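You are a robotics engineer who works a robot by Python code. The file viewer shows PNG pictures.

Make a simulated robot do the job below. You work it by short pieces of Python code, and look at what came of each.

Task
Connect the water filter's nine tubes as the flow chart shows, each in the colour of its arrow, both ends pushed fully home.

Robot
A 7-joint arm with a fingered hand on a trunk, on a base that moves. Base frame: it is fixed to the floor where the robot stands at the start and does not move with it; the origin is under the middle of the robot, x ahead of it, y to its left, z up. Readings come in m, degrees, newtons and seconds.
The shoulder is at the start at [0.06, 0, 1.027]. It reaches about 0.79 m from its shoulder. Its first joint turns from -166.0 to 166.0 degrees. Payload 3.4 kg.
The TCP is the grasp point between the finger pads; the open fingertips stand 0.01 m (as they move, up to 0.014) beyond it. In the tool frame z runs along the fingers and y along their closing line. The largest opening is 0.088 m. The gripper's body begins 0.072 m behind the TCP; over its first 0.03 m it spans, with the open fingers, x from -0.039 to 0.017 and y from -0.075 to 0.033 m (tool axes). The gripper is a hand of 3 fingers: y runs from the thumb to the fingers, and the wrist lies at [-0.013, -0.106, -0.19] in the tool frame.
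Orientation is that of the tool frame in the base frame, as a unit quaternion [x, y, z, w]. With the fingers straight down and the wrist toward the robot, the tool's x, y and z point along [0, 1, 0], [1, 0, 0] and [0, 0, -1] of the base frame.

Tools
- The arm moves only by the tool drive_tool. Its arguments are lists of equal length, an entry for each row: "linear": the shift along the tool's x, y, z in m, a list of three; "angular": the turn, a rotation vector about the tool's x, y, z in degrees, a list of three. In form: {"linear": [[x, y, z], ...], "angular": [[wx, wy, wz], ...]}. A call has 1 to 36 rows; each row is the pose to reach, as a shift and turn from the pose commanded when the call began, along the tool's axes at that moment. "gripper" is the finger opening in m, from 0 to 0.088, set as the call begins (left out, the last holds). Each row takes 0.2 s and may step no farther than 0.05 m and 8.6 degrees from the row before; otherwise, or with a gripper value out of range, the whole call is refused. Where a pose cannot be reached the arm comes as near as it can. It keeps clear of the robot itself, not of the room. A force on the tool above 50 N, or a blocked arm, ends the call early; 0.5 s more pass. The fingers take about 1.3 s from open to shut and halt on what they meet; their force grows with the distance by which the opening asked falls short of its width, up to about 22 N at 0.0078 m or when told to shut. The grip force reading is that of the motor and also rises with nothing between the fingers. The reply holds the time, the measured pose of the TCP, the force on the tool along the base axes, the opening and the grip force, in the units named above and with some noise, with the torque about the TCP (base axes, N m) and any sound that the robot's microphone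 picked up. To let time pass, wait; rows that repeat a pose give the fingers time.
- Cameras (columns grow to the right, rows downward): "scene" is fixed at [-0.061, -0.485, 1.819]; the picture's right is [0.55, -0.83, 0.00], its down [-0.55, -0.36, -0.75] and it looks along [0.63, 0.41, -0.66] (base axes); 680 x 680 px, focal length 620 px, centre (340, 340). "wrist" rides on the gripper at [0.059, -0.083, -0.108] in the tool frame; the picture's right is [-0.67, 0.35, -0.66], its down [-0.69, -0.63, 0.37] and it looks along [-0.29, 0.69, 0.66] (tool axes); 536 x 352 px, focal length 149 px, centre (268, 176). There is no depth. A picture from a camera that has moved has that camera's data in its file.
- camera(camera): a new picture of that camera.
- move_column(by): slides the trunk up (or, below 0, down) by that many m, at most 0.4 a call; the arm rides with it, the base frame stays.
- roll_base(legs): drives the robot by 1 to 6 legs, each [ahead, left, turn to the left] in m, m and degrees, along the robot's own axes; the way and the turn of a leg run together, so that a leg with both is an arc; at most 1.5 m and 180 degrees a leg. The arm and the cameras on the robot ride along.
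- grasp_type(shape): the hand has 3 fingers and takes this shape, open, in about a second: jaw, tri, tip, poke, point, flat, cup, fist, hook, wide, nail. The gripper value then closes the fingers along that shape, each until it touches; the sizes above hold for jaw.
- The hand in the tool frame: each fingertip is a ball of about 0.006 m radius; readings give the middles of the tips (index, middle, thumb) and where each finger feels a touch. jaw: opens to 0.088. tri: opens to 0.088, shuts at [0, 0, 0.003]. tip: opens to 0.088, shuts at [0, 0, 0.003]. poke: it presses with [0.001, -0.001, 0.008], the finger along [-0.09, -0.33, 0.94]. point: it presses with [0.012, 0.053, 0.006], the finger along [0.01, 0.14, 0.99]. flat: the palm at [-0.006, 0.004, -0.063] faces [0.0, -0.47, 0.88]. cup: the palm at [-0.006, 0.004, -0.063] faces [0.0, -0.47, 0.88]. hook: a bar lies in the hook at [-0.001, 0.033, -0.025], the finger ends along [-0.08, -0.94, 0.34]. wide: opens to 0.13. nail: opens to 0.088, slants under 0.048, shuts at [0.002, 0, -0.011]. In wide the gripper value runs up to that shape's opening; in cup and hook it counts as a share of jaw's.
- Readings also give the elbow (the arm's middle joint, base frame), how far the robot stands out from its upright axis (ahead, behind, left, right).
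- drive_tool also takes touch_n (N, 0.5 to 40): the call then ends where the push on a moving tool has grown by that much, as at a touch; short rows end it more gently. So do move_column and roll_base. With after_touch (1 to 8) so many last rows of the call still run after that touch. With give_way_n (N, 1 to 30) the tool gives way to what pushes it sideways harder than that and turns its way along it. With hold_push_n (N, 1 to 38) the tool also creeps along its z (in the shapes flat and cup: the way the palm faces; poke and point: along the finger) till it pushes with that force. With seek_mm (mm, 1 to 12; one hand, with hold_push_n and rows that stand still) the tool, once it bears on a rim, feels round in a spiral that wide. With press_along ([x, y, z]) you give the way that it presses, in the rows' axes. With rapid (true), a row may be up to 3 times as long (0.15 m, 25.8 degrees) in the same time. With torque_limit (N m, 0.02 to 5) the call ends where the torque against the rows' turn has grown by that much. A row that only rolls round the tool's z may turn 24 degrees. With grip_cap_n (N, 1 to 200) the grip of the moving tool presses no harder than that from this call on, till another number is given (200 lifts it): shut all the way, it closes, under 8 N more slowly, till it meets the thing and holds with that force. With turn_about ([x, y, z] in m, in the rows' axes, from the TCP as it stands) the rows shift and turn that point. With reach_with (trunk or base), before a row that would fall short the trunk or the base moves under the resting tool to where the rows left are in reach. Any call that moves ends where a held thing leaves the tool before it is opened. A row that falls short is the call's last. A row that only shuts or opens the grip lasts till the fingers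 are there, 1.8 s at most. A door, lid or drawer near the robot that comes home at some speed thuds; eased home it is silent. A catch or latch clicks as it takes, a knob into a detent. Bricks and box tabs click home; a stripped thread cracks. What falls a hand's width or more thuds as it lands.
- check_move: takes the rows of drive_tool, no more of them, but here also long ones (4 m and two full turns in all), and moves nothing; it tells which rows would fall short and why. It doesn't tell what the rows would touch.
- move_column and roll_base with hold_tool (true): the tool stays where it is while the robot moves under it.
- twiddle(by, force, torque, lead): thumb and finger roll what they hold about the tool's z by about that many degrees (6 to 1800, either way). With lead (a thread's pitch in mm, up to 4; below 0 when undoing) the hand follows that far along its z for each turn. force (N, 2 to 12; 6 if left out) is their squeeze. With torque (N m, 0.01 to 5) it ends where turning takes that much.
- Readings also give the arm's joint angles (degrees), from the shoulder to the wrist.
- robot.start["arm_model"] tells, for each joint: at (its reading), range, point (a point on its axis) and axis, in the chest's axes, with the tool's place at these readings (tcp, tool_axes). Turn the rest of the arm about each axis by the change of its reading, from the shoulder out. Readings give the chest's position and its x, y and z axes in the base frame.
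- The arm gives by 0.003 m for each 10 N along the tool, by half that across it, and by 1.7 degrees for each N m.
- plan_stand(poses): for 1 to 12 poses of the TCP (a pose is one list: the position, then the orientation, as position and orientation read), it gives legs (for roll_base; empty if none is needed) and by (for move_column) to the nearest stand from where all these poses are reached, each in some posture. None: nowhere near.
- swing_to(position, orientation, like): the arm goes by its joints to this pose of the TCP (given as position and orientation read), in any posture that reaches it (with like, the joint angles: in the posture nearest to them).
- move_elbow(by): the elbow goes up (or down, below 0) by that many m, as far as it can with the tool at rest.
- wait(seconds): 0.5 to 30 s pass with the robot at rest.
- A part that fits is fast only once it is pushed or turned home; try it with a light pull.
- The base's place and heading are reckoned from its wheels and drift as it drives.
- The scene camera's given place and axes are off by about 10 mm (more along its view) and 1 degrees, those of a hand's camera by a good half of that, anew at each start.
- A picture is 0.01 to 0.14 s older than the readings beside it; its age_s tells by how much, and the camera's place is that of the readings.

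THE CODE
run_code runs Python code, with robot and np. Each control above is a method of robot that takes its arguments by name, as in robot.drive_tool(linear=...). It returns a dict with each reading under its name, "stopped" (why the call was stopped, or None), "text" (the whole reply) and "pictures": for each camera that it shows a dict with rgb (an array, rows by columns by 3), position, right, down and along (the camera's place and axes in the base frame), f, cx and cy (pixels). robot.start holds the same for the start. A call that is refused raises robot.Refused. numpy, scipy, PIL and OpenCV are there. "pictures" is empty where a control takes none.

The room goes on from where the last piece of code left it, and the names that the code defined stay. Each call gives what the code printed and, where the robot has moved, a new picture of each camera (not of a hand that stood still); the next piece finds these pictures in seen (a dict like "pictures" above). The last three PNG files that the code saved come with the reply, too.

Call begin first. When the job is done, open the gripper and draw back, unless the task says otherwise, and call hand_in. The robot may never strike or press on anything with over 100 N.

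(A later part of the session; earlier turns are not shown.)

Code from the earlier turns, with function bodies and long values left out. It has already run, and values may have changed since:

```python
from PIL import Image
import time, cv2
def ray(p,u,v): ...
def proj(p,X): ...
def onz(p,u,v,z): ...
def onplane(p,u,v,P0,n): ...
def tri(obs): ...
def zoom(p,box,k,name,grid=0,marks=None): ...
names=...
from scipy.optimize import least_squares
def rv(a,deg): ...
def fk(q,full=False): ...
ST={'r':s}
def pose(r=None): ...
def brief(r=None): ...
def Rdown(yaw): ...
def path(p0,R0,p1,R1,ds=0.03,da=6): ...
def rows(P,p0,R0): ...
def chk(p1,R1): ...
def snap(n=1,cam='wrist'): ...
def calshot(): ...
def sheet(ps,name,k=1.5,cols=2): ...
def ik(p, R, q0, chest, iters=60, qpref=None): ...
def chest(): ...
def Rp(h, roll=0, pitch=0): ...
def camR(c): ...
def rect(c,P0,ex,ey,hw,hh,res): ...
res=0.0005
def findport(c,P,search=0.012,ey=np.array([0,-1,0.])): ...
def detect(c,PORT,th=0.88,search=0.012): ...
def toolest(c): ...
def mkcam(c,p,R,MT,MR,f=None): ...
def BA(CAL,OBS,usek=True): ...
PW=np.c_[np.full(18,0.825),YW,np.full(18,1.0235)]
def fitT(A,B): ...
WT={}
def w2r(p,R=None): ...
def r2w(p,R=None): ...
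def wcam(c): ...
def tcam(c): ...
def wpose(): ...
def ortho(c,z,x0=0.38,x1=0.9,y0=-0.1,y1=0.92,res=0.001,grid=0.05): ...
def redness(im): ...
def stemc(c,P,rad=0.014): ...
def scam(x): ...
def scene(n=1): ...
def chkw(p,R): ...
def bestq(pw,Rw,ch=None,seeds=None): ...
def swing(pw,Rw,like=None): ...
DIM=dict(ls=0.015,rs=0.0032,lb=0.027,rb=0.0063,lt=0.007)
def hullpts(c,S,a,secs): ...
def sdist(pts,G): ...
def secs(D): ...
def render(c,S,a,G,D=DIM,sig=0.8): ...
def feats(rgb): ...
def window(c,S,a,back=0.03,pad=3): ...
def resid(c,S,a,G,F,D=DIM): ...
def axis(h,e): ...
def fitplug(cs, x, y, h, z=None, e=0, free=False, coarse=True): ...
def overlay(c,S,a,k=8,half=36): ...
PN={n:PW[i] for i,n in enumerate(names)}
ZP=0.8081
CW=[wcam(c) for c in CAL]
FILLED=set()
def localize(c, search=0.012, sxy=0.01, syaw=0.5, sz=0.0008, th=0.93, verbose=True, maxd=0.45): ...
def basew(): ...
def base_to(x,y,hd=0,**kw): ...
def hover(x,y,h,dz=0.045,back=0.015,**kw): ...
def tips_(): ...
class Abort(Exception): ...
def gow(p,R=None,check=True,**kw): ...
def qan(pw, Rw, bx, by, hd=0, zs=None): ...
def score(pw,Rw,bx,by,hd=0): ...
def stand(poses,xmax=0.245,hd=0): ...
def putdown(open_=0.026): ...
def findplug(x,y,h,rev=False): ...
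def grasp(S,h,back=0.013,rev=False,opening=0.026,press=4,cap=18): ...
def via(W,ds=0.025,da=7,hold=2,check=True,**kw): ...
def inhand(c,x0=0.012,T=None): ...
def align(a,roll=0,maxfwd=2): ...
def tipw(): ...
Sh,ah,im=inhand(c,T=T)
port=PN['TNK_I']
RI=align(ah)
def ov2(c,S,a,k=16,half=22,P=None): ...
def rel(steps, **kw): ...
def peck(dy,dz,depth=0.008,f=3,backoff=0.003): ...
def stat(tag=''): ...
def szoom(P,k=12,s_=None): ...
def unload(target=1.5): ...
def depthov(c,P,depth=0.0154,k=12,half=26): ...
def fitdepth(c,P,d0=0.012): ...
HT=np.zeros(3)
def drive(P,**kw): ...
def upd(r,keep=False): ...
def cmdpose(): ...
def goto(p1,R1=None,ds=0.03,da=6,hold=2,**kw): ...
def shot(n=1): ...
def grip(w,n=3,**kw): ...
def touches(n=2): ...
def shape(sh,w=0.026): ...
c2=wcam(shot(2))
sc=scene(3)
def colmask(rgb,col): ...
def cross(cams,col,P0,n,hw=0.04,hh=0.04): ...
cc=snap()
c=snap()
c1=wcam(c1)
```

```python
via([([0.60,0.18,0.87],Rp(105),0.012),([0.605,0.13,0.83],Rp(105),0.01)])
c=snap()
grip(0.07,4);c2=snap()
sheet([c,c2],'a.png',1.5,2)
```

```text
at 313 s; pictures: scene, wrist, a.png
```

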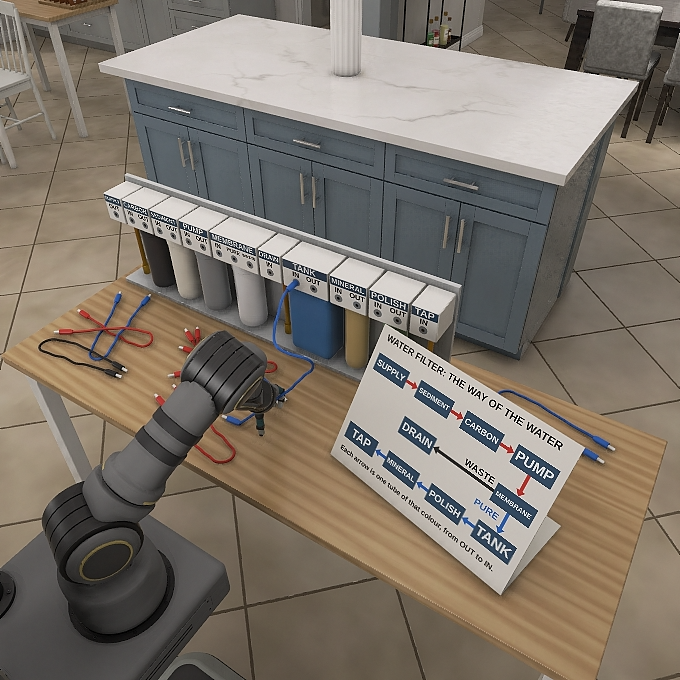

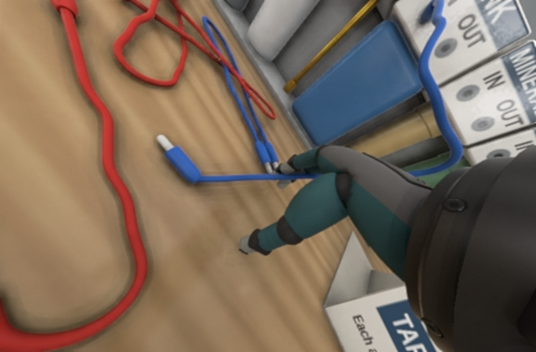

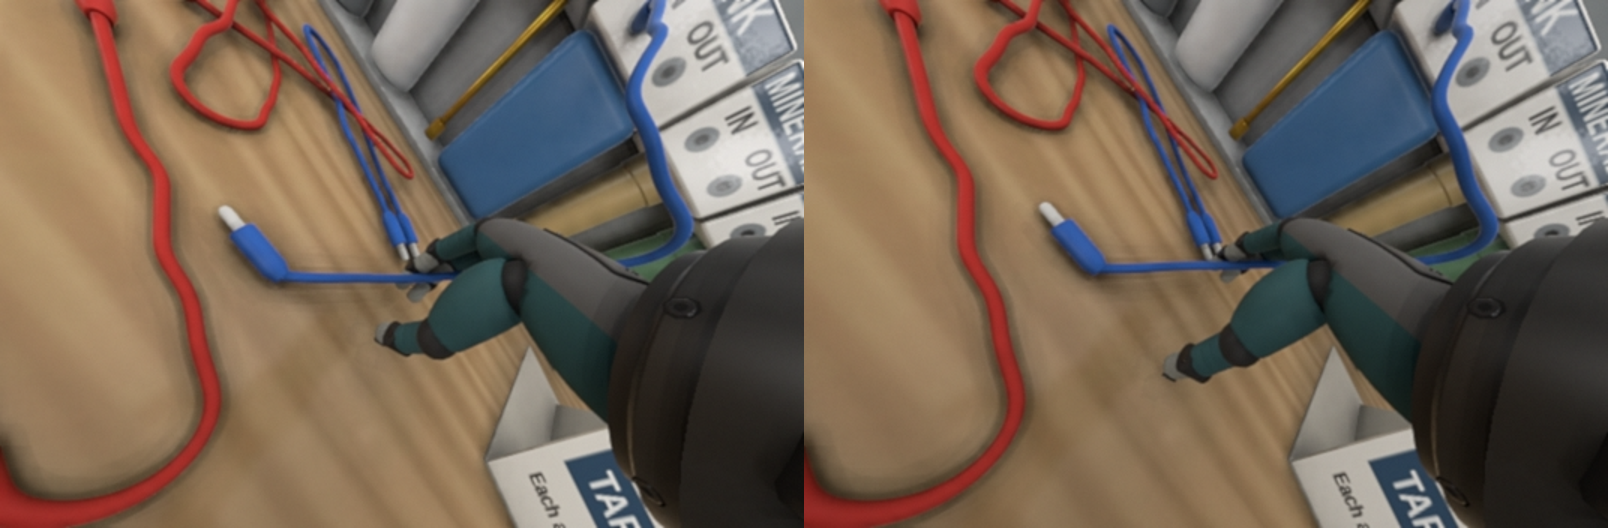

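```python
via([([0.63,0.135,0.85],Rp(105,-10),0.008),([0.635,0.14,0.89],Rp(105,-10),0.012)])
c=snap()
via([([0.6,0.17,0.93],Rp(105))])
c1=shot(2);localize(c1);c1=wcam(c1);brief()
sheet([c],'a.png',1.5,1)
Image.fromarray(ortho(c1,ZP,0.42,0.8,0.0,0.5,0.0006)).save('b.png')
```

```text
loc ['WASTE', 'DRAIN', 'TNK_O', 'MIN_I'] d(mm,deg) [ 0.62 -0.06  0.69  0.17] rms 0.47 WT 1.27 [ 0.0092 -0.0074  0.0006]
t 317.1 p [0.6026 0.1761 0.9309] F [-0.4, 0.4, -0.4] w 0.0715 ff 0.0 q [13.3, 29.9, 33.5, 113.2, 103.0, -13.8, -112.4] base [0.0863, 0.0223, 0.5] stop None
at 317 s; pictures: scene, wrist, a.png, b.png
```

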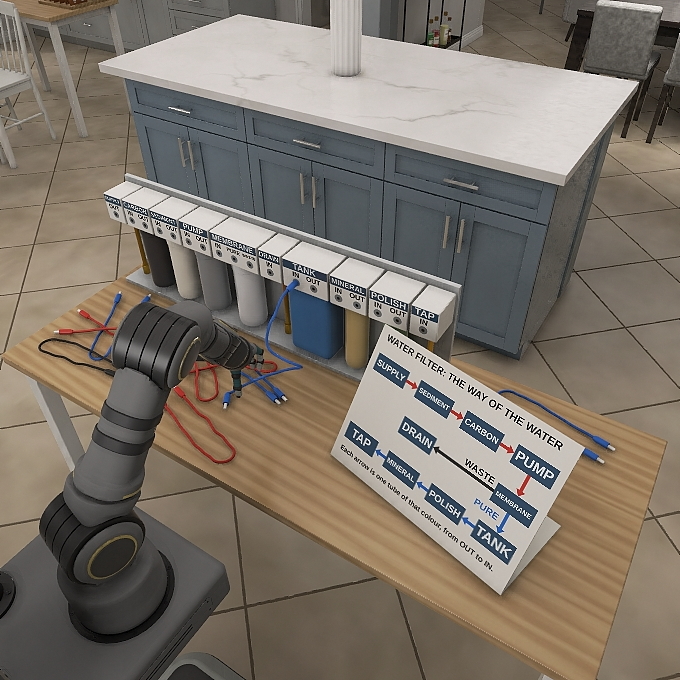

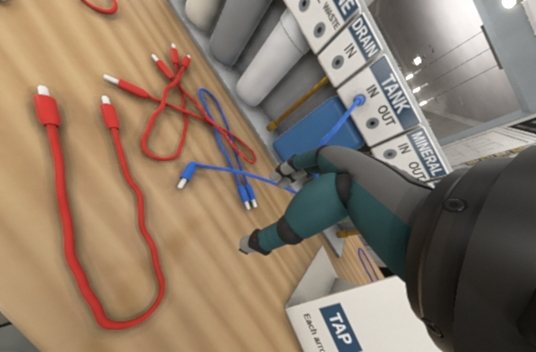

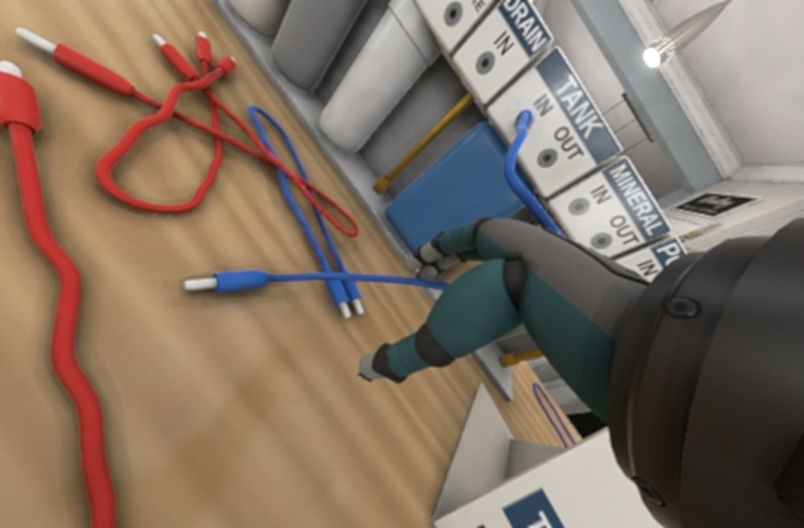

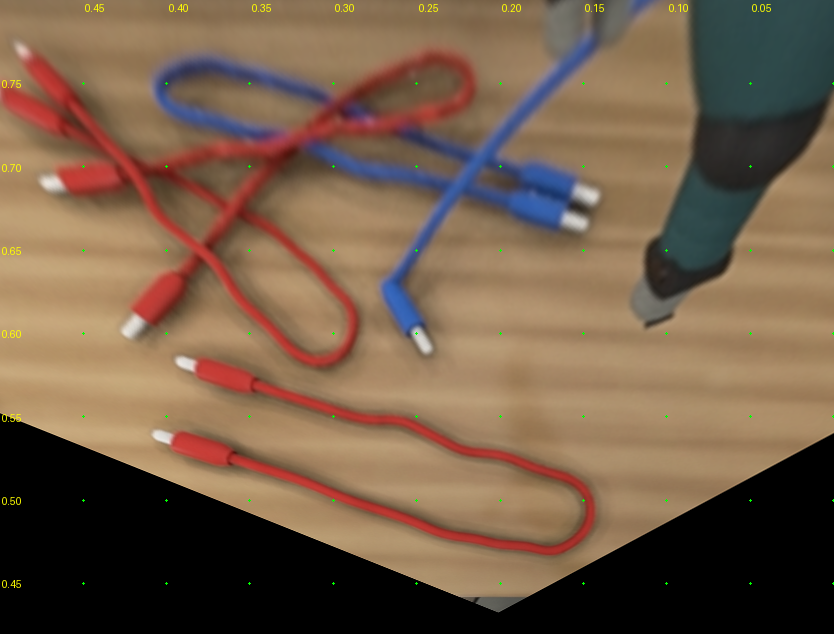

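```python
LOFF=np.array([0,0,0.031]);LW,LH=0.021,0.018
EY=np.array([0,-1,0.]);EZ=np.array([0,0,-1.])
REF={}
def quality(c,P):
    J=np.array([proj(c,P+EY*0.001)-proj(c,P),proj(c,P+EZ*0.001)-proj(c,P)]);return np.linalg.svd(J)[1][1]
def gray(im):return im.astype(np.float32).mean(2)
def storeref(cw,ob):
    for k,f in ob.items():
        if f[1]<0.95:continue
        im=rect(cw,f[2]+LOFF,EY,EZ,LW,LH,res);g=gray(im);q=quality(cw,f[2]+LOFF)
        teal=((im[...,1].astype(int)-im[...,0]>12)&(im[...,2].astype(int)-im[...,1]<8)).mean()
        if g.min()<3 or teal>0.01:continue
        if k in REF:
            if q<REF[k][1]*1.1 or cv2.matchTemplate(g,REF[k][0],cv2.TM_CCOEFF_NORMED)[0,0]<0.85:continue
        REF[k]=(g,q)
def findlabel(c,k,search):
    if k not in REF:return None
    P=PW[k]+LOFF
    if (P-c['position'])@c['along']<0.03 or quality(c,P)<0.2:return None
    g=gray(rect(c,P,EY,EZ,search+LW,search+LH,res));T=cv2.GaussianBlur(REF[k][0],(0,0),1.5)
    M=cv2.matchTemplate(cv2.GaussianBlur(g,(0,0),1.0),T,cv2.TM_CCOEFF_NORMED);j,i=np.unravel_index(M.argmax(),M.shape)
    if not(0<i<M.shape[1]-1 and 0<j<M.shape[0]-1):return None
    if g[j:j+T.shape[0],i:i+T.shape[1]].min()<3:return None
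    di=(M[j,i-1]-M[j,i+1])/(2*(M[j,i-1]-2*M[j,i]+M[j,i+1]));dj=(M[j-1,i]-M[j+1,i])/(2*(M[j-1,i]-2*M[j,i]+M[j+1,i]))
    X=P+EY*((i+di)*res-search)+EZ*((j+dj)*res-search)
    return proj(c,X),M[j,i],X
for i in (4,5,6,7,8,9,2,3,1,0):storeref(CW[i],detect(CW[i],PW,0.93,0.004))
storeref(c1,{k:f for k,f in detect(c1,PW,0.93,0.004).items() if names[k] not in FILLED})
print({names[k]:round(v[1],2) for k,v in sorted(REF.items())})
def localize(c,search=0.012,sxy=0.01,syaw=0.3,sz=0.0008,th=0.93,verbose=True,maxd=0.42):
    for it in range(2):
        cw=wcam(c);sr=search if it==0 else 0.004
        near=[k for k in range(18) if np.linalg.norm(PW[k]-cw['position'])<maxd]
        ob={}
        for k in near:
            if names[k] in FILLED or (PW[k]-cw['position'])@cw['along']<0.03 or quality(cw,PW[k])<0.15:continue
            f=findport(cw,PW[k],sr)
            if f and f[1]>th:ob[k]=f
        lb={k:f for k in near for f in [findlabel(cw,k,sr)] if f and f[1]>0.9}
        O=[(PW[k],f[0],0.15) for k,f in ob.items()]+[(PW[k]+LOFF,f[0],0.3) for k,f in lb.items()]
        if len(set(ob)|set(lb))<2:print('localize: too few',len(O));return None
        if it==0:W0_=dict(WT);C=np.mean([o[0] for o in O],0);Cr=w2r(C)
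        def setx(x):
            WT['yaw']=W0_['yaw']+x[3];WT['t']=Cr+x[:3]/1000-rv([0,0,1],WT['yaw'])@C
        def fun(x):
            setx(x);cw=wcam(c)
            return np.r_[np.concatenate([(proj(cw,P)-u)/sg for P,u,sg in O]),x[:2]/1000/sxy,WT['t'][2]/sz,x[3]/syaw]
        so=least_squares(fun,np.zeros(4),loss='soft_l1');setx(so.x)
    cw=wcam(c);storeref(cw,{k:(f[0],f[1],onplane(cw,*f[0],PW[k],np.array([1.,0,0]))) for k,f in ob.items()})
    if verbose:print('loc ports',list(ob),'labels',list(lb),'d',so.x.round(1),'rms',np.sqrt(np.mean(so.fun**2)).round(2),'yaw',round(WT['yaw'],2))
    return so.x
def rel(steps,**kw):
    R=wpose()[1];l=[list(map(float,R.T@np.array(d))) for d in steps]
    return upd(robot.drive_tool(linear=l,angular=[[0,0,0]]*len(l),**kw))
def stat(tag=''):
    r=ST['r'];d=(tipw()-port)*1000
    print(tag,'d',d.round(1),'F',r['wrist_force'],'w',r['width'],'stop' if r['stopped'] else '',r.get('heard') or '');return d
IMS=[]
def approach(name,roll=0,pre=()):
    global port,HT,Sh,ah,RI
    port=PN[name]
    via(list(pre)+[([0.705,port[1],1.025],Rp(0,roll))]);c=snap()
    x=localize(c)
    if x is None:raise Abort('no localization')
    via([([0.755,port[1],1.025],Rp(0,roll))]);T=touches(1);c=snap()
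    if T is None:raise Abort('not held by three fingers')
    Sh,ah,im=inhand(c,T=T);IMS.append(im);HT=Sh+ah*DIM['ls'];RI=align(ah,roll)
    if np.degrees(np.arccos(ah[0]))>12:raise Abort('plug tilted in hand')
BIAS=np.zeros(3)
def enter(pattern=((0,0),(-1.5,0),(0,1.5),(1.5,0),(0,-1.5),(-1.7,1.7),(1.7,-1.7),(-1.7,-1.7),(1.7,1.7))):
    via([(port+BIAS-[0.012,0,0]-RI@HT,RI,0.012),(port+BIAS-[0.005,0,0]-RI@HT,RI,0.004)],check=False)
    last=np.zeros(2);x=-0.005
    for k,o in enumerate(pattern):
        o=np.array(o)/1000
        if k:
            dd=o-last;bo=max(0.003,d[0]/1000+0.003);rel([[-bo,0,0],[-bo,*dd],[-bo,*dd]]);x=d[0]/1000-bo
        last=o
        n=int(round((0.009-x)/0.002))
        r=rel([[0.002*(i+1),0,0] for i in range(n)],touch_n=5.5);d=stat('try %s'%(o*1000))
        if d[0]>4.5:return True
        if ST['r']['width']<0.004:raise Abort('lost plug')
    raise Abort('hole not found')
def seat():
    for i in range(6):
        if ST['r']['wrist_force'][0]<-10 or (tipw()-port)[0]>0.0115:break
        rel([[0.0015,0,0],[0.003,0,0],[0.003,0,0]],touch_n=9)
    stat('seated')
    F=-ST['r']['wrist_force'][0];rel([[-max(0.001,F*0.00045),0,0]]*2)
    grip(0.026,2);p,R=wpose();rel([[-0.003,0,0]]*2)
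    via([(p+[-0.006,0,0.025],R,0.01),(port+[-0.05,0,0.045],Rp(0,0,15))]);FILLED.add([n for n in names if PN[n] is port][0])
def home(name,look=True):
    global port,HT
    port=PN[name];HT=np.zeros(3);RP=Rp(0,0,15)
    shape('tip',0.022)
    gow(port+[-0.047,0,0.04],Rp(0,0,22));c=wcam(snap(2));g0,im=fitdepth(c,port,0.011);IMS.append(im)
    if g0>0.009:raise Abort('plug shallow or missing')
    x0=-0.0415-g0
    via([(port+[x0,0,0.02],RP),(port+[x0,0,0.0005],RP,0.006)],hold=2)
    grip(0.001,2,grip_cap_n=22);heard=None
    for i in range(12):
        r=rel([[0.0015,0,0],[0.003,0,0],[0.003,0,0]],touch_n=14);F=-r['wrist_force'][0]
        if r.get('heard'):heard=r['heard'];stat('heard')
        if F>30 or (heard and F>21) or (tipw()-port)[0]>-0.032:break
    stat('pushed')
    rel([[-F*0.00025,0,0],[-F*0.0005,0,0],[-F*0.0005,0,0]]);grip(0.024,2)
    via([(port+[-0.046,0,0.02],RP,0.01),(port+[-0.047,0,0.04],Rp(0,0,22))])
    c=wcam(snap(2));g,im=fitdepth(c,port,0.015);IMS.append(im);HOME[name]=(heard,round(g*1000,1));print(name,HOME[name])
    gow([0.72,port[1],1.09],Rp(0,0,15))
HOME={'TNK_I':('snap',0.9)}
def show(cols=3):
    if IMS:sheet([np.array(Image.fromarray(i).resize((400,400))) for i in IMS],'a.png',1,min(cols,len(IMS)));IMS.clear()
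shape('tri')
gow([0.55,0.2,0.98],Rp(140))
base_to(0.19,0.06)
swing([0.6,0.25,0.96],Rp(170));brief();localize(shot())
gow([0.61,0.26,0.9],Rp(205));c1=wcam(shot())
S,h,im=findplug(0.603,0.252,208);IMS.append(im);brief()
print(fitplug([c1,wcam(snap()),scene()],S[0],S[1],h,free=True,coarse=False))
show()
```

```text
{'SUP_O': np.float64(0.29), 'CAR_I': np.float64(0.32), 'CAR_O': np.float64(0.34), 'SED_I': np.float64(0.37), 'SED_O': np.float64(0.69), 'PUM_I': np.float64(1.07), 'PUM_O': np.float64(0.64), 'MEM_I': np.float64(0.89), 'PURE': np.float64(0.82), 'WASTE': np.float64(0.46), 'DRAIN': np.float64(0.64), 'TNK_I': np.float64(0.41), 'TNK_O': np.float64(0.61), 'MIN_I': np.float64(0.18), 'MIN_O': np.float64(0.15)}
base [ 0.193  0.064 -0.67 ] None
t 326.8 p [0.6034 0.2557 0.9608] F [0.9, 0.2, -0.6] w 0.0263 ff 0.1 q [1.2, 18.3, 16.3, 118.2, 48.7, 39.4, -104.6] base [0.2006, 0.0607, 0.6] stop None
localize: too few 0
localize: too few 0
plug [0.6005 0.2535 0.8081] 210.18470065720845 1.060712619920792
t 331.1 p [0.6365 0.274  0.847 ] F [-0.2, -0.3, 0.2] w 0.0263 ff 0.0 q [-4.2, 52.5, 14.9, 87.1, 29.9, 54.9, -124.7] base [0.2006, 0.0607, 0.6] stop None
(array([0.6003, 0.2534, 0.8082]), np.float64(209.17080316247515), np.float64(-1.5238619112455873), np.float64(1.0958293578832992))
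at 331 s; pictures: scene, wrist, a.png
```

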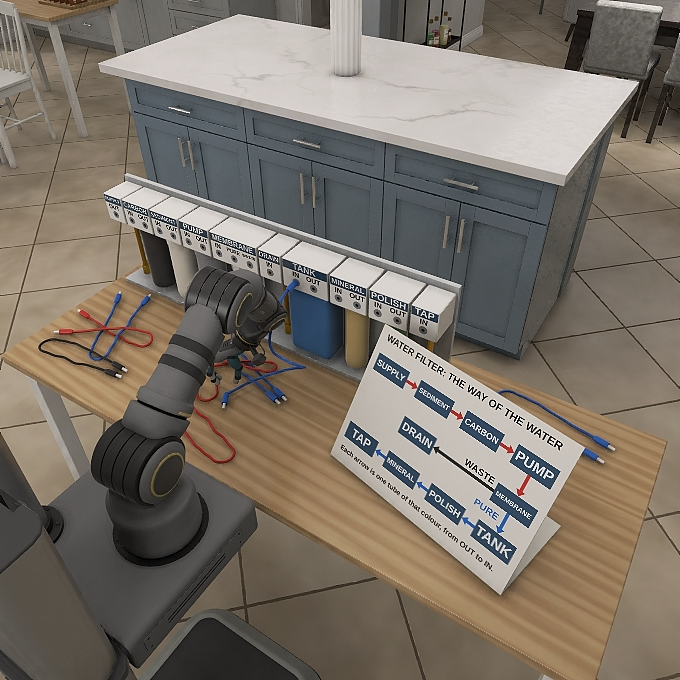

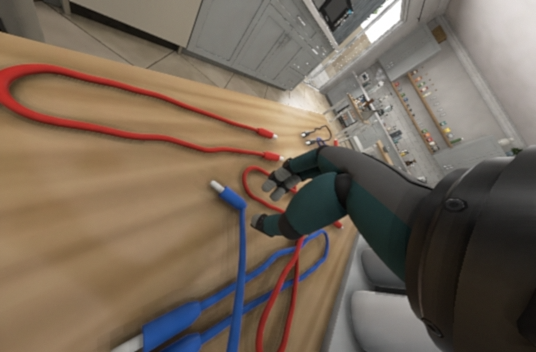

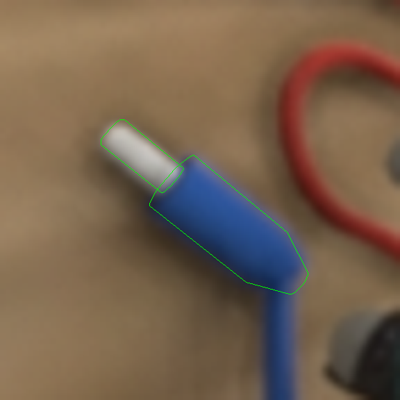

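```python
grasp(S,h,back=0.013,opening=0.022)
p,R=wpose()
via([(p+[0,0,0.02],R,0.01),([0.6,0.22,0.92],Rp(175)),([0.62,0.15,0.98],Rp(115))],hold=0);brief()
base_to(0.245,0.37);brief()
approach('PURE');brief()
show()
```

```text
down err [ 0.3 -0.   1.2]
shut 0.0093 18.2 [-0.   0.6  0.3]
tips [[7.0, 9.7, 3.1], [-7.8, 10.0, 2.4], [1.7, -10.4, 1.8]] touch [[0.0068, 0.0086, 0.0045], [-0.0066, 0.0066, 0.003], [0.0011, -0.0064, 0.0029]]
t 341.5 p [0.6272 0.1562 0.9795] F [0.1, -0.1, 0.2] w 0.0088 ff 17.8 q [5.9, 2.3, 12.6, 134.5, 54.9, 13.3, -69.4] base [0.2006, 0.0607, 0.6] stop None
base [ 0.237  0.374 -0.47 ] None
t 343.8 p [0.6723 0.4667 0.9814] F [-0.3, -0.6, 0.4] w 0.0088 ff 17.5 q [5.9, 2.2, 12.6, 134.6, 54.6, 13.3, -69.2] base [0.2383, 0.372, 0.8] stop None
loc ports [7, 8, 9, 10] labels [8, 9, 10] d [-1.   1.7 -0.4  0.1] rms 0.46 yaw 1.32
inhand: back 13.9 y 0.5 z 2.0 yaw -2.2 pitch -1.4 score 0.32 tip [29.3 -0.6  1.3] touch [ 0.3  2.2 -0.3 -2.3]
t 349.1 p [0.7534 0.389  1.0234] F [-0.5, 0.8, 0.4] w 0.0087 ff 18.3 q [-6.7, 30.2, 10.7, 86.9, -41.7, 79.0, 120.1] base [0.2382, 0.3719, 0.8] stop None
at 349 s; pictures: scene, wrist, a.png
```

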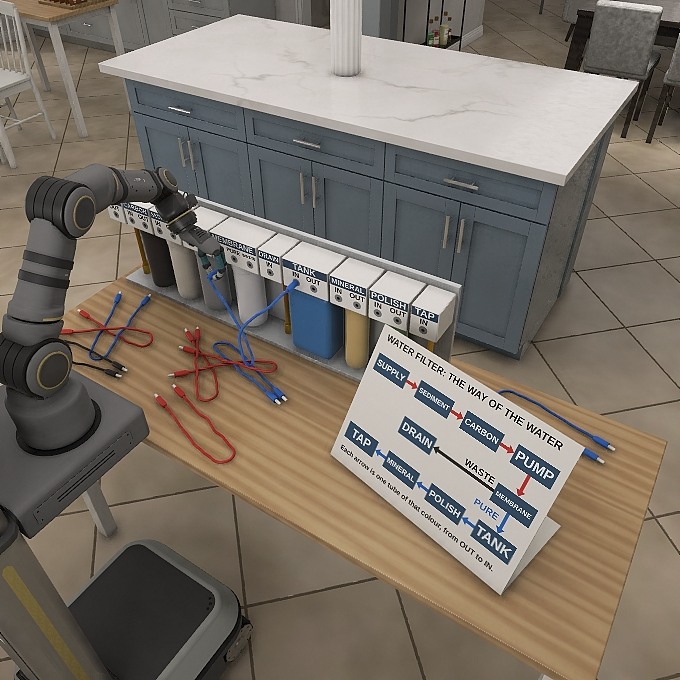

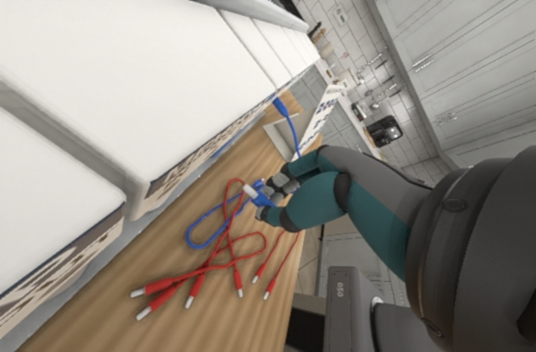

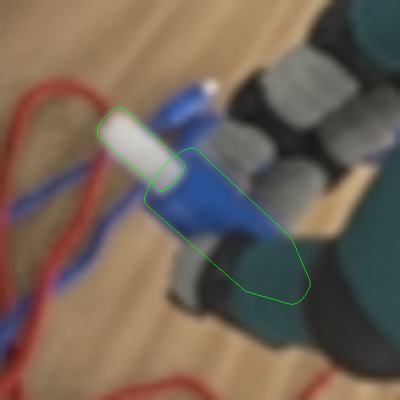

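```python
enter();seat()
IMS.append(szoom(port));show()
```

```text
try [0. 0.] d [ 8.1 -1.   0.7] F [-2.9, -1.1, -1.6] w 0.0097  
seated d [11.8  0.  -0.8] F [-8.5, -2.1, -0.4] w 0.0102
at 359 s; pictures: scene, wrist, a.png
```

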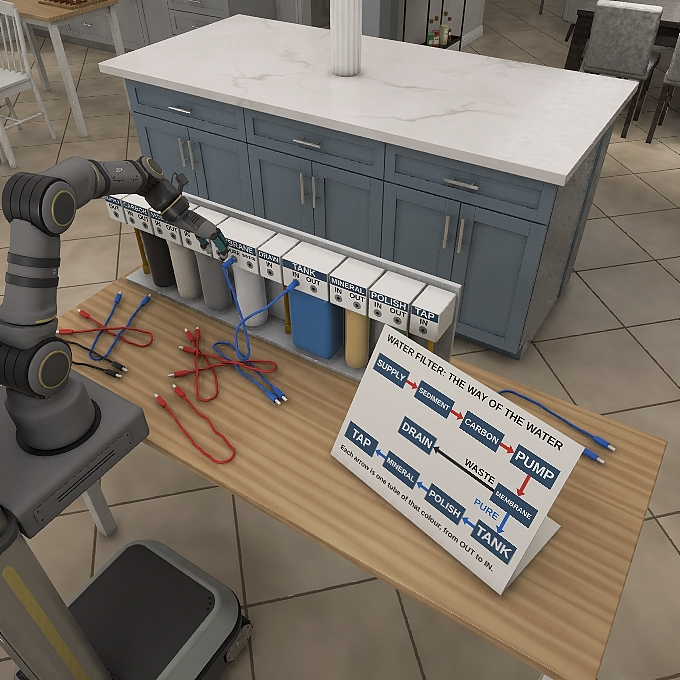

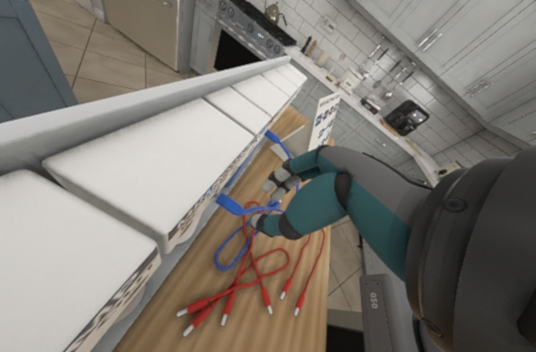

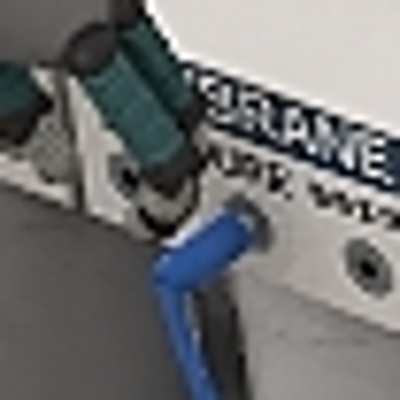

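```python
home('PURE');show()
```

```text
gap mm 5.9  (dy 0.7 dz -0.1)
pushed d [-31.1  -1.8   2.7] F [-17.8, -3.6, 4.1] w 0.0  
gap mm 6.4  (dy 0.2 dz -0.0)
PURE (None, np.float64(6.4))
at 381 s; pictures: scene, wrist, a.png
```

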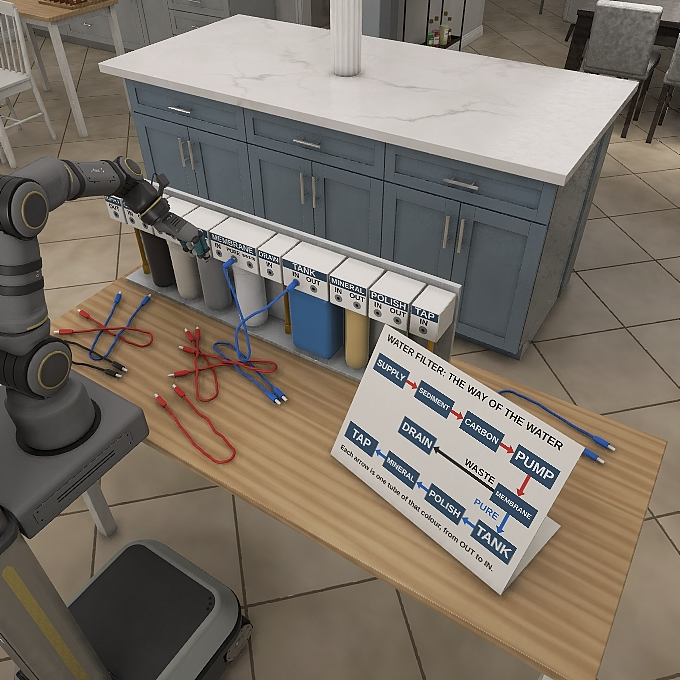

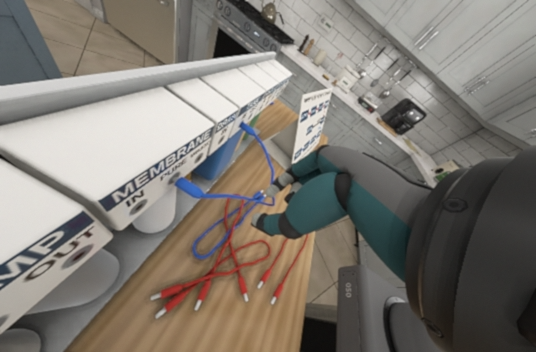

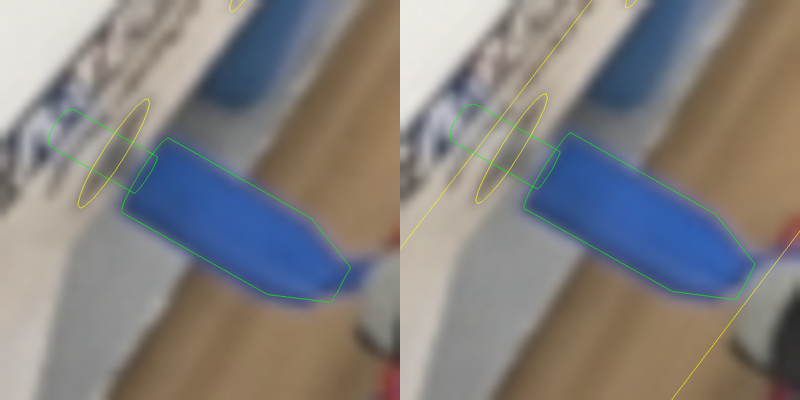

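```python
def home(name,dz=-0.005,pitch=10,verbose=False,roll=0,yaw=0):
    global port,HT
    port=PN[name];HT=np.zeros(3);RP=Rp(yaw,roll,pitch)
    if ST['r']['shape']!='tip':shape('tip',0.024)
    gow(port+[-0.047,0,0.04],Rp(yaw,roll,22),gripper=0.024);c=wcam(snap(2));g0,im=fitdepth(c,port,0.011);IMS.append(im)
    if g0>0.009:raise Abort('plug shallow or missing')
    x0=-0.0415-g0
    via([(port+[x0,0,0.02],RP),(port+[x0,0,dz],RP,0.006)],hold=2)
    grip(0.001,2,grip_cap_n=22);heard=None
    if verbose:stat('shut');tips_()
    for i in range(12):
        r=rel([[0.0015,0,0],[0.003,0,0],[0.003,0,0]],touch_n=14);F=-r['wrist_force'][0]
        if r.get('heard'):heard=r['heard'];stat('heard')
        if verbose:stat();tips_()
        if F>30 or (heard and F>21) or (tipw()-port)[0]>-0.031:break
    stat('pushed');IMS.append(np.array(zoom(snap(),(215,150,305,240),5,None)))
    rel([[-F*0.00025,0,0],[-F*0.0005,0,0],[-F*0.0005,0,0]]);grip(0.026,2)
    via([(port+[-0.046,0,0.02],RP,0.01),(port+[-0.047,0,0.04],Rp(yaw,roll,22))])
    c=wcam(snap(2));g,im=fitdepth(c,port,0.015);IMS.append(im);HOME[name]=(heard,round(float(g)*1000,1));print(name,HOME[name])
    gow([0.72,port[1],1.09],Rp(yaw,roll,15))
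home('PURE',verbose=True);show()
```

```text
gap mm 7.1  (dy -0.1 dz 0.0)
shut d [-48.1   0.2  -6. ] F [0.3, -0.9, 0.2] w 0.0003  
tips [[0.8, 1.8, 2.7], [-7.0, -3.1, -39.5], [-0.3, -2.7, 2.6]] touch None
 d [-44.4   1.7  -5.7] F [-0.3, -0.1, 0.8] w 0.0003  
tips [[5.0, -15.7, -6.4], [-8.1, 1.4, -44.3], [-5.1, 9.1, -2.4]] touch None
 d [-42.4   0.2  -6.3] F [-2.0, 0.8, -0.6] w 0.0003  
tips [[5.0, -15.7, -6.4], [-8.2, 2.6, -45.2], [-4.7, 11.3, -1.9]] touch None
 d [-40.5   0.2  -5.1] F [-1.5, 1.5, -0.1] w 0.0003  
tips [[5.0, -16.8, -5.8], [-8.2, 2.6, -45.2], [-4.7, 11.3, -1.9]] touch None
 d [-37.8  -1.9  -5.4] F [-6.1, -0.5, 0.5] w 0.0003  
tips [[5.5, -18.0, -7.2], [-8.2, 2.6, -45.2], [-4.9, 11.1, -3.4]] touch [None, None, [-0.0012, 0.0055, -0.0061]]
 d [-35.4  -0.4  -4.4] F [-9.3, -0.4, 0.8] w 0.0003  
tips [[5.2, -15.0, -4.9], [-8.3, 4.0, -45.0], [-5.6, 11.3, -1.8]] touch [None, None, [-0.0017, 0.0049, -0.0079]]
 d [-30.6  -0.3  -4. ] F [-0.6, -1.5, 1.8] w 0.0003  
tips [[5.4, -18.1, -7.3], [-8.2, 3.5, -43.7], [-4.5, 13.6, -2.7]] touch [None, None, [-0.0018, 0.0039, -0.0067]]
pushed d [-30.6  -0.3  -4. ] F [-0.6, -1.5, 1.8] w 0.0003  
OFF TARGET [ 0.0035  0.0153 -0.0126] 0.4740281487648271
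Traceback (most recent call last):
  File "code52", line 22, in <module>
    home('PURE',verbose=True);show()
    ~~~~^^^^^^^^^^^^^^^^^^^^^
  File "code52", line 19, in home
    via([(port+[-0.046,0,0.02],RP,0.01),(port+[-0.047,0,0.04],Rp(yaw,roll,22))])
    ~~~^^^^^^^^^^^^^^^^^^^^^^^^^^^^^^^^^^^^^^^^^^^^^^^^^^^^^^^^^^^^^^^^^^^^^^^^^
  File "code30", line 19, in via
    if r['stopped']:raise Abort(r['stopped'])
                    ^^^^^^^^^^^^^^^^^^^^^^^^^
Abort: off target
at 399 s; pictures: scene, wrist
```

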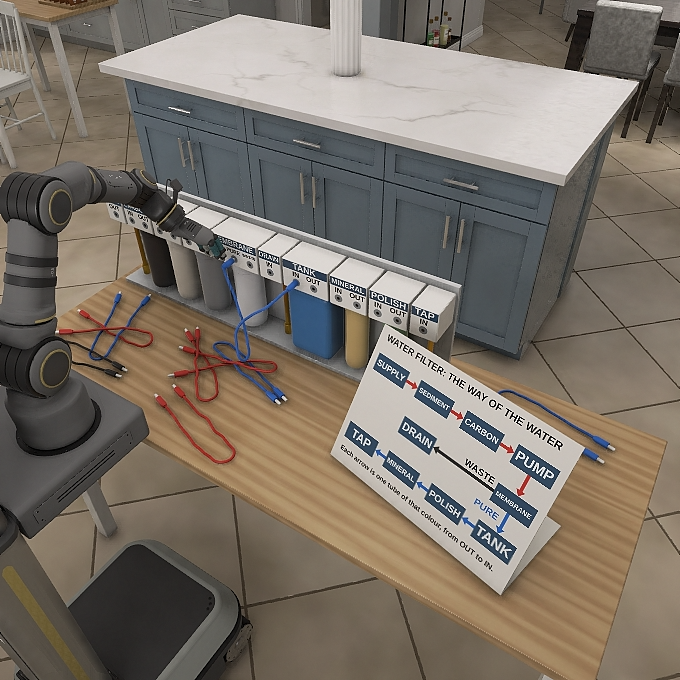

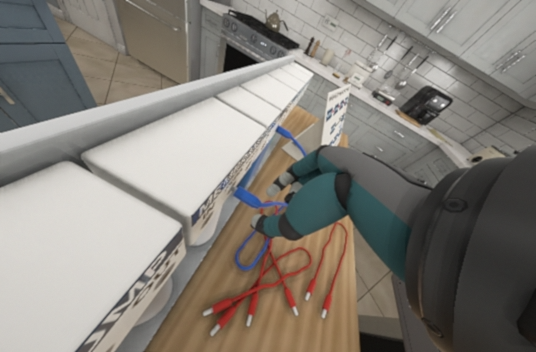

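```python
print(ST['r']['text'])
upd(robot.wait(seconds=0.5));brief();print(wpose()[0]-port)
```

```text
time: 398.9
position: [0.7811, 0.4042, 1.05]
orientation: [0.982, 0.013, 0.191, -0.006]
wrist_force: [-0.5, -1.0, 0.0]
mean force: [-0.42, -0.06, 0.2]
ft_torque: [-0.02, -0.01, 0.02]
width: 0.029
finger_force: 0.1
shape: tip
fingertips: [[0.0006, 0.0188, 0.0032], [-0.0073, -0.0028, -0.0402], [0.0007, -0.0194, 0.0021]]
joint angles: [-11.9, 21.3, 7.2, 97.8, -50.2, 64.2, 139.6]
elbow: [0.4261, 0.4052, 1.3434]
joints allow a turn about the tool's z of: [100.0, -70.0]
trunk travel left (down, up): [-0.586, 0.004]
robot x, y, heading: [0.2382, 0.3719, 0.8]
stands out: [0.561, 0.252, 0.25, 0.25]
chest position: [0.2437, 0.3707, 1.1123]
chest axes: [[0.9999, 0.0148, 0.0002], [-0.0148, 0.9999, -0.0007], [-0.0002, 0.0007, 1.0]]
t 399.4 p [0.7811 0.4041 1.05  ] F [0.0, -0.8, -0.7] w 0.029 ff 0.0 q [-11.9, 21.3, 7.2, 97.8, -50.2, 64.2, 139.6] base [0.2382, 0.3718, 0.8] stop None
[-0.0431  0.0152  0.0274]
at 399 s; pictures: scene, wrist
```

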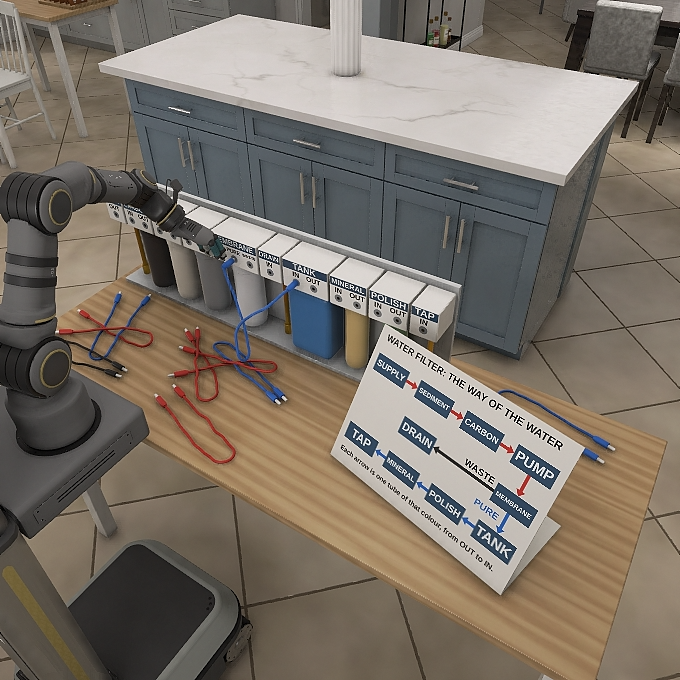

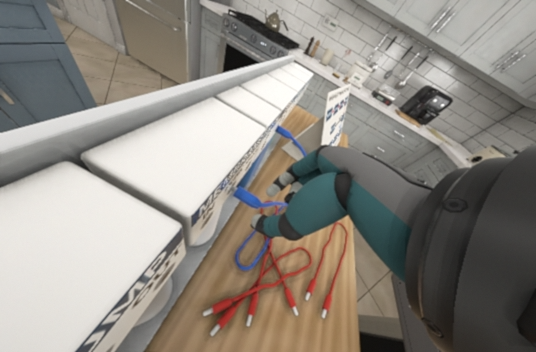

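```python
def home(name,dz=-0.003,pitch=25,verbose=False,roll=0,yaw=0,back=0.021):
    global port,HT
    port=PN[name];HT=np.zeros(3);RP=Rp(yaw,roll,pitch)
    if ST['r']['shape']!='tip':shape('tip',0.026)
    gow(port+[-0.047,0,0.04],RP,gripper=0.026);c=wcam(snap(2));g0,im=fitdepth(c,port,0.011);IMS.append(im)
    if g0>0.010:raise Abort('plug shallow or missing')
    x0=-back-g0
    via([(port+[x0-0.008,0,0.018],RP,0.012),(port+[x0,0,dz],RP,0.006)],hold=2)
    grip(0.0,2,grip_cap_n=25);heard=ST['r'].get('heard')
    if verbose:stat('shut');tips_()
    if ST['r']['width']<0.004:
        grip(0.026,3);raise Abort('no plug in pinch')
    for i in range(8):
        r=rel([[0.003,0,0],[0.006,0,0],[0.006,0,0]] if i<2 else [[0.002,0,0],[0.004,0,0],[0.004,0,0]]);F=-r['wrist_force'][0]
        if r.get('heard'):heard=r['heard'];stat('heard')
        if verbose:stat();tips_()
        if F>29 or (heard and F>18) or (tipw()-port)[0]>-0.011:break
    stat('pushed')
    rel([[-F*0.00025,0,0],[-F*0.0005,0,0],[-F*0.0005,0,0]]);stat('eased');grip(0.028,3);upd(robot.wait(seconds=0.5));stat('open')
    via([(port+[-0.028,0,0.02],RP,0.01),(port+[-0.047,0,0.04],RP)])
    c=wcam(snap(2));g,im=fitdepth(c,port,0.015);IMS.append(im);HOME[name]=(heard,round(float(g)*1000,1));print(name,HOME[name])
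    gow([0.72,port[1],1.09],Rp(yaw,roll,15))
IMS.clear()
gow([0.72,port[1],1.07],Rp(0,0,15));localize(shot())
home('PURE',verbose=True);show()
```

```text
loc ports [6, 7, 9, 10] labels [7, 8, 9] d [ 0.8  0.5 -0.1  0. ] rms 0.2 yaw 1.36
gap mm 7.5  (dy -0.1 dz 0.0)
shut d [-27.1  -1.2  -4.1] F [-1.2, -1.3, 0.9] w 0.006  
tips [[1.0, 6.2, 3.5], [-7.3, -2.9, -43.9], [-0.1, -10.2, 2.1]] touch [[0.0019, 0.0048, -0.0004], None, [0.0015, -0.0065, -0.0019]]
 d [-25.6  -2.   -3. ] F [-11.1, -2.4, 0.1] w 0.0057  
tips [[1.0, 6.2, 3.5], [-7.2, -3.4, -47.6], [-0.7, -9.8, 1.4]] touch [[0.0018, 0.0044, 0.0], None, [0.0002, -0.0068, -0.0025]]
 d [-21.8  -1.1  -5.3] F [-14.9, -2.5, -0.2] w 0.0059  
tips [[1.0, 6.2, 3.5], [-7.5, -1.3, -48.9], [-2.9, -7.0, -0.1]] touch [[0.0025, 0.0058, -0.0016], None, [-0.0006, -0.0047, -0.0052]]
 d [-18.9  -1.9  -6.8] F [-19.1, -1.8, -3.1] w 0.0052  
tips [[0.3, 5.8, 2.9], [-7.5, -1.3, -48.9], [-4.4, -6.0, 0.2]] touch [[0.0014, 0.0068, -0.003], None, [-0.0034, -0.0064, -0.0062]]
 d [-14.5  -2.   -7.6] F [-20.6, -2.3, -6.0] w 0.0051  
tips [[0.3, 5.8, 2.9], [-7.5, -1.3, -48.9], [-6.3, -5.4, -1.2]] touch [[0.0022, 0.0067, -0.0027], None, [-0.0039, -0.0053, -0.0068]]
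 d [-11.9  -1.7  -8.1] F [-21.9, -3.2, -8.1] w 0.0048  
tips [[0.6, 4.0, 2.0], [-7.5, -1.3, -48.9], [-5.6, -4.6, -0.6]] touch [[0.0021, 0.0053, -0.0042], None, [-0.0056, -0.0058, -0.0082]]
 d [-7.5 -1.1 -7.8] F [-23.1, -3.1, -9.5] w 0.0048  
tips [[0.9, 2.5, 2.1], [-7.5, -1.3, -48.9], [-6.8, -4.7, -1.2]] touch [[0.0027, 0.0051, -0.0043], None, [-0.0052, -0.0054, -0.0079]]
pushed d [-7.5 -1.1 -7.8] F [-23.1, -3.1, -9.5] w 0.0048  
eased d [-11.7  -1.7 -10.1] F [-2.0, -2.2, -9.3] w 0.0048  
open d [-12.5  -1.6  -9.3] F [-0.1, -0.5, 1.2] w 0.0281  
gap mm 7.1  (dy -0.7 dz 0.1)
PURE (None, 7.1)
at 417 s; pictures: scene, wrist, a.png
```

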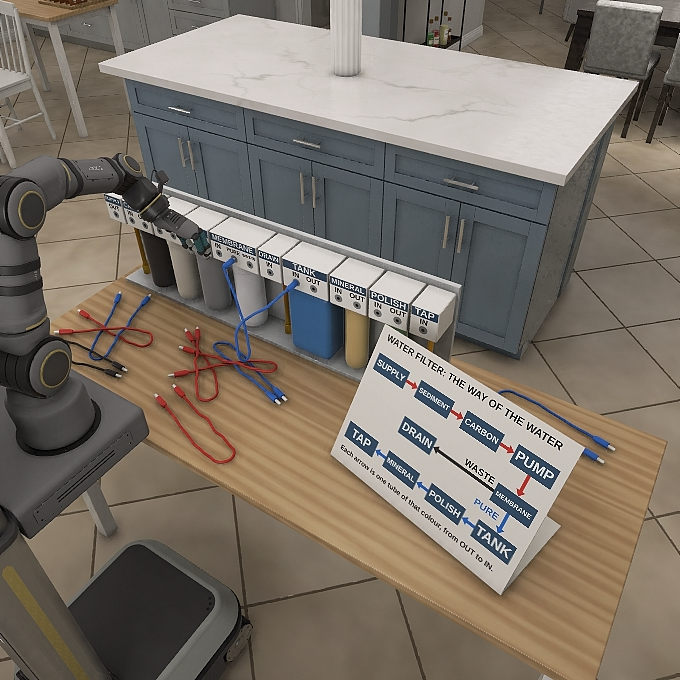

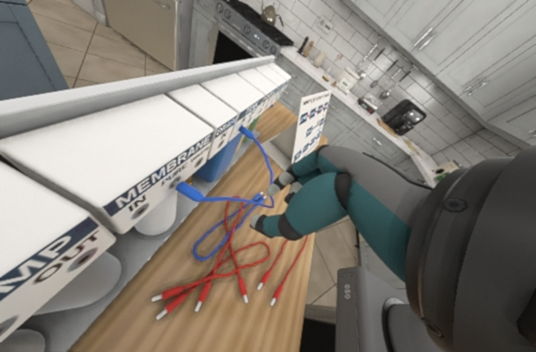

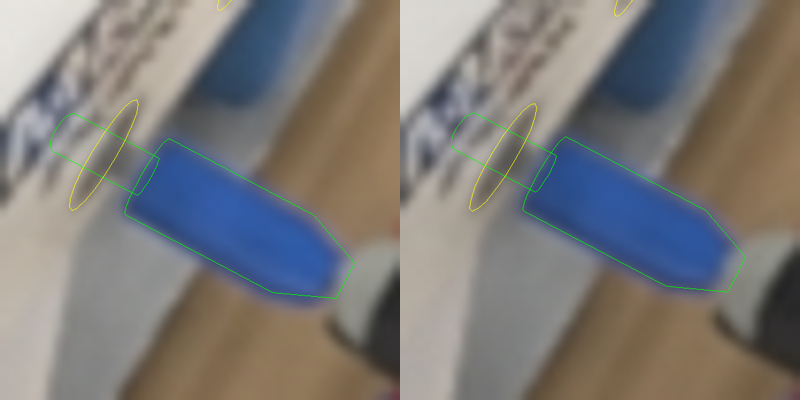

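```python
def home(name,dz=-0.002,pitch=5,verbose=False,roll=0,yaw=0,op=0.002,Fmax=32,dy=0):
    global port,HT
    port=PN[name];HT=np.zeros(3);RP=Rp(yaw,roll,pitch);RV=Rp(yaw,roll,22)
    if ST['r']['shape']!='tip':shape('tip',0.026)
    gow(port+[-0.047,0,0.04],RV,gripper=0.026);c=wcam(snap(2));g0,im=fitdepth(c,port,0.011);IMS.append(im)
    if g0>0.010:raise Abort('plug shallow or missing')
    x0=-0.0415-g0
    via([(port+[x0,dy,0.02],RP,0.012),(port+[x0,dy,dz],RP,0.006)],hold=2)
    grip(op,3,grip_cap_n=25);heard=ST['r'].get('heard')
    if verbose:stat('shut');tips_()
    Fm=0
    for i in range(14):
        f=np.array(ST['r'].get('mean force') or ST['r']['wrist_force']);lat=np.clip(f[1:]*0.0004,-0.0012,0.0012)*(np.abs(f[1:])>0.7)*(f[0]<-2)
        st=0.004 if Fm<14 else 0.003
        r=rel([[st/2,*lat],[st,*lat],[st,*lat],[st,*lat]]);F=-r['wrist_force'][0];Fm=max(F,Fm)
        if r.get('heard'):heard=r['heard'];stat('heard')
        if verbose:stat();tips_()
        if F>Fmax or (heard and F>20) or (tipw()-port)[0]>-0.030 or (not heard and F<Fm-7):break
    stat('pushed');IMS.append(np.array(zoom(snap(),(215,150,305,240),5,None)))
    b=F*0.0006+0.003
    rel([[-b/2,0,0],[-b,0,0],[-b,0,0]]);grip(0.026,3);upd(robot.wait(seconds=0.5));stat('open')
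    via([(port+[-0.046,0,0.02],RP,0.01),(port+[-0.047,0,0.04],RV)])
    c=wcam(snap(2));g,im=fitdepth(c,port,0.015);IMS.append(im);HOME[name]=(heard,round(float(g)*1000,1));print(name,HOME[name])
    gow([0.72,port[1],1.09],Rp(yaw,roll,15))
localize(shot())
home('PURE',verbose=True);show()
```

```text
loc ports [6, 7, 9, 10] labels [7, 9] d [ 0.  -0.4  1.1 -0.1] rms 0.48 yaw 1.3
gap mm 7.6  (dy 0.8 dz -0.1)
shut d [-48.9   0.3  -2.3] F [0.7, -0.9, 0.1] w 0.0017  
tips [[0.6, 8.4, 4.0], [-7.4, -4.2, -38.7], [0.0, -8.3, 3.1]] touch None
 d [-44.3  -0.1  -0.9] F [-2.4, -0.1, -0.4] w 0.0025  
tips [[0.7, 7.4, 2.9], [-7.4, -4.2, -38.7], [0.0, -8.3, 3.1]] touch [None, None, [0.0053, -0.0051, 0.0029]]
 d [-42.    0.8  -0.5] F [-5.1, -2.1, -0.7] w 0.0019  
tips [[0.9, 6.8, 4.0], [-7.4, -4.2, -38.7], [-0.9, -8.4, 2.6]] touch [[0.0032, 0.0025, 0.0044], None, [0.0028, -0.0052, 0.0042]]
 d [-40.3  -0.1   0.2] F [-8.2, -0.6, -1.3] w 0.0023  
tips [[0.5, 8.3, 4.4], [-7.4, -4.2, -38.7], [-0.9, -8.4, 2.6]] touch [[0.0017, 0.0038, 0.0033], None, [0.0008, -0.0044, 0.0049]]
 d [-37.9  -1.4  -2.9] F [-12.3, -1.6, 0.8] w 0.0002  
tips [[0.5, 8.3, 4.4], [-7.4, -4.2, -38.7], [1.2, -9.0, 2.8]] touch [[0.0021, 0.0052, 0.0041], None, [0.0021, -0.0052, 0.0033]]
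heard d [-33.9  -0.3  -1.2] F [-13.1, 0.0, 0.6] w 0.0021  snap
 d [-33.9  -0.3  -1.2] F [-13.1, 0.0, 0.6] w 0.0021  snap
tips [[0.5, 8.3, 4.4], [-7.4, -4.2, -38.7], [0.0, -8.6, 3.0]] touch [[0.0019, 0.005, 0.0027], None, [0.0011, -0.0049, 0.0021]]
 d [-30.3  -0.1  -0.3] F [-19.2, 0.1, 1.2] w 0.0039  
tips [[-0.3, 9.5, 4.4], [-6.6, -2.2, -43.9], [-2.0, -7.8, 1.8]] touch [[0.0011, 0.0075, 0.0026], None, [-0.0002, -0.004, 0.0017]]
 d [-23.3  -0.5   0.2] F [-4.5, -0.5, 0.0] w 0.003  
tips [[0.1, 11.1, 4.7], [-6.6, -2.2, -43.9], [-3.4, -11.1, 3.1]] touch [[0.0006, 0.0076, 0.0036], None, [-0.0032, -0.0057, 0.0016]]
pushed d [-23.3  -0.5   0.2] F [-4.5, -0.5, 0.0] w 0.003  
open d [-28.1   0.1  -1.3] F [0.8, -0.8, 0.4] w 0.0277  
gap mm 1.1  (dy 1.0 dz -0.1)
PURE ('snap', 1.1)
at 439 s; pictures: scene, wrist, a.png
```

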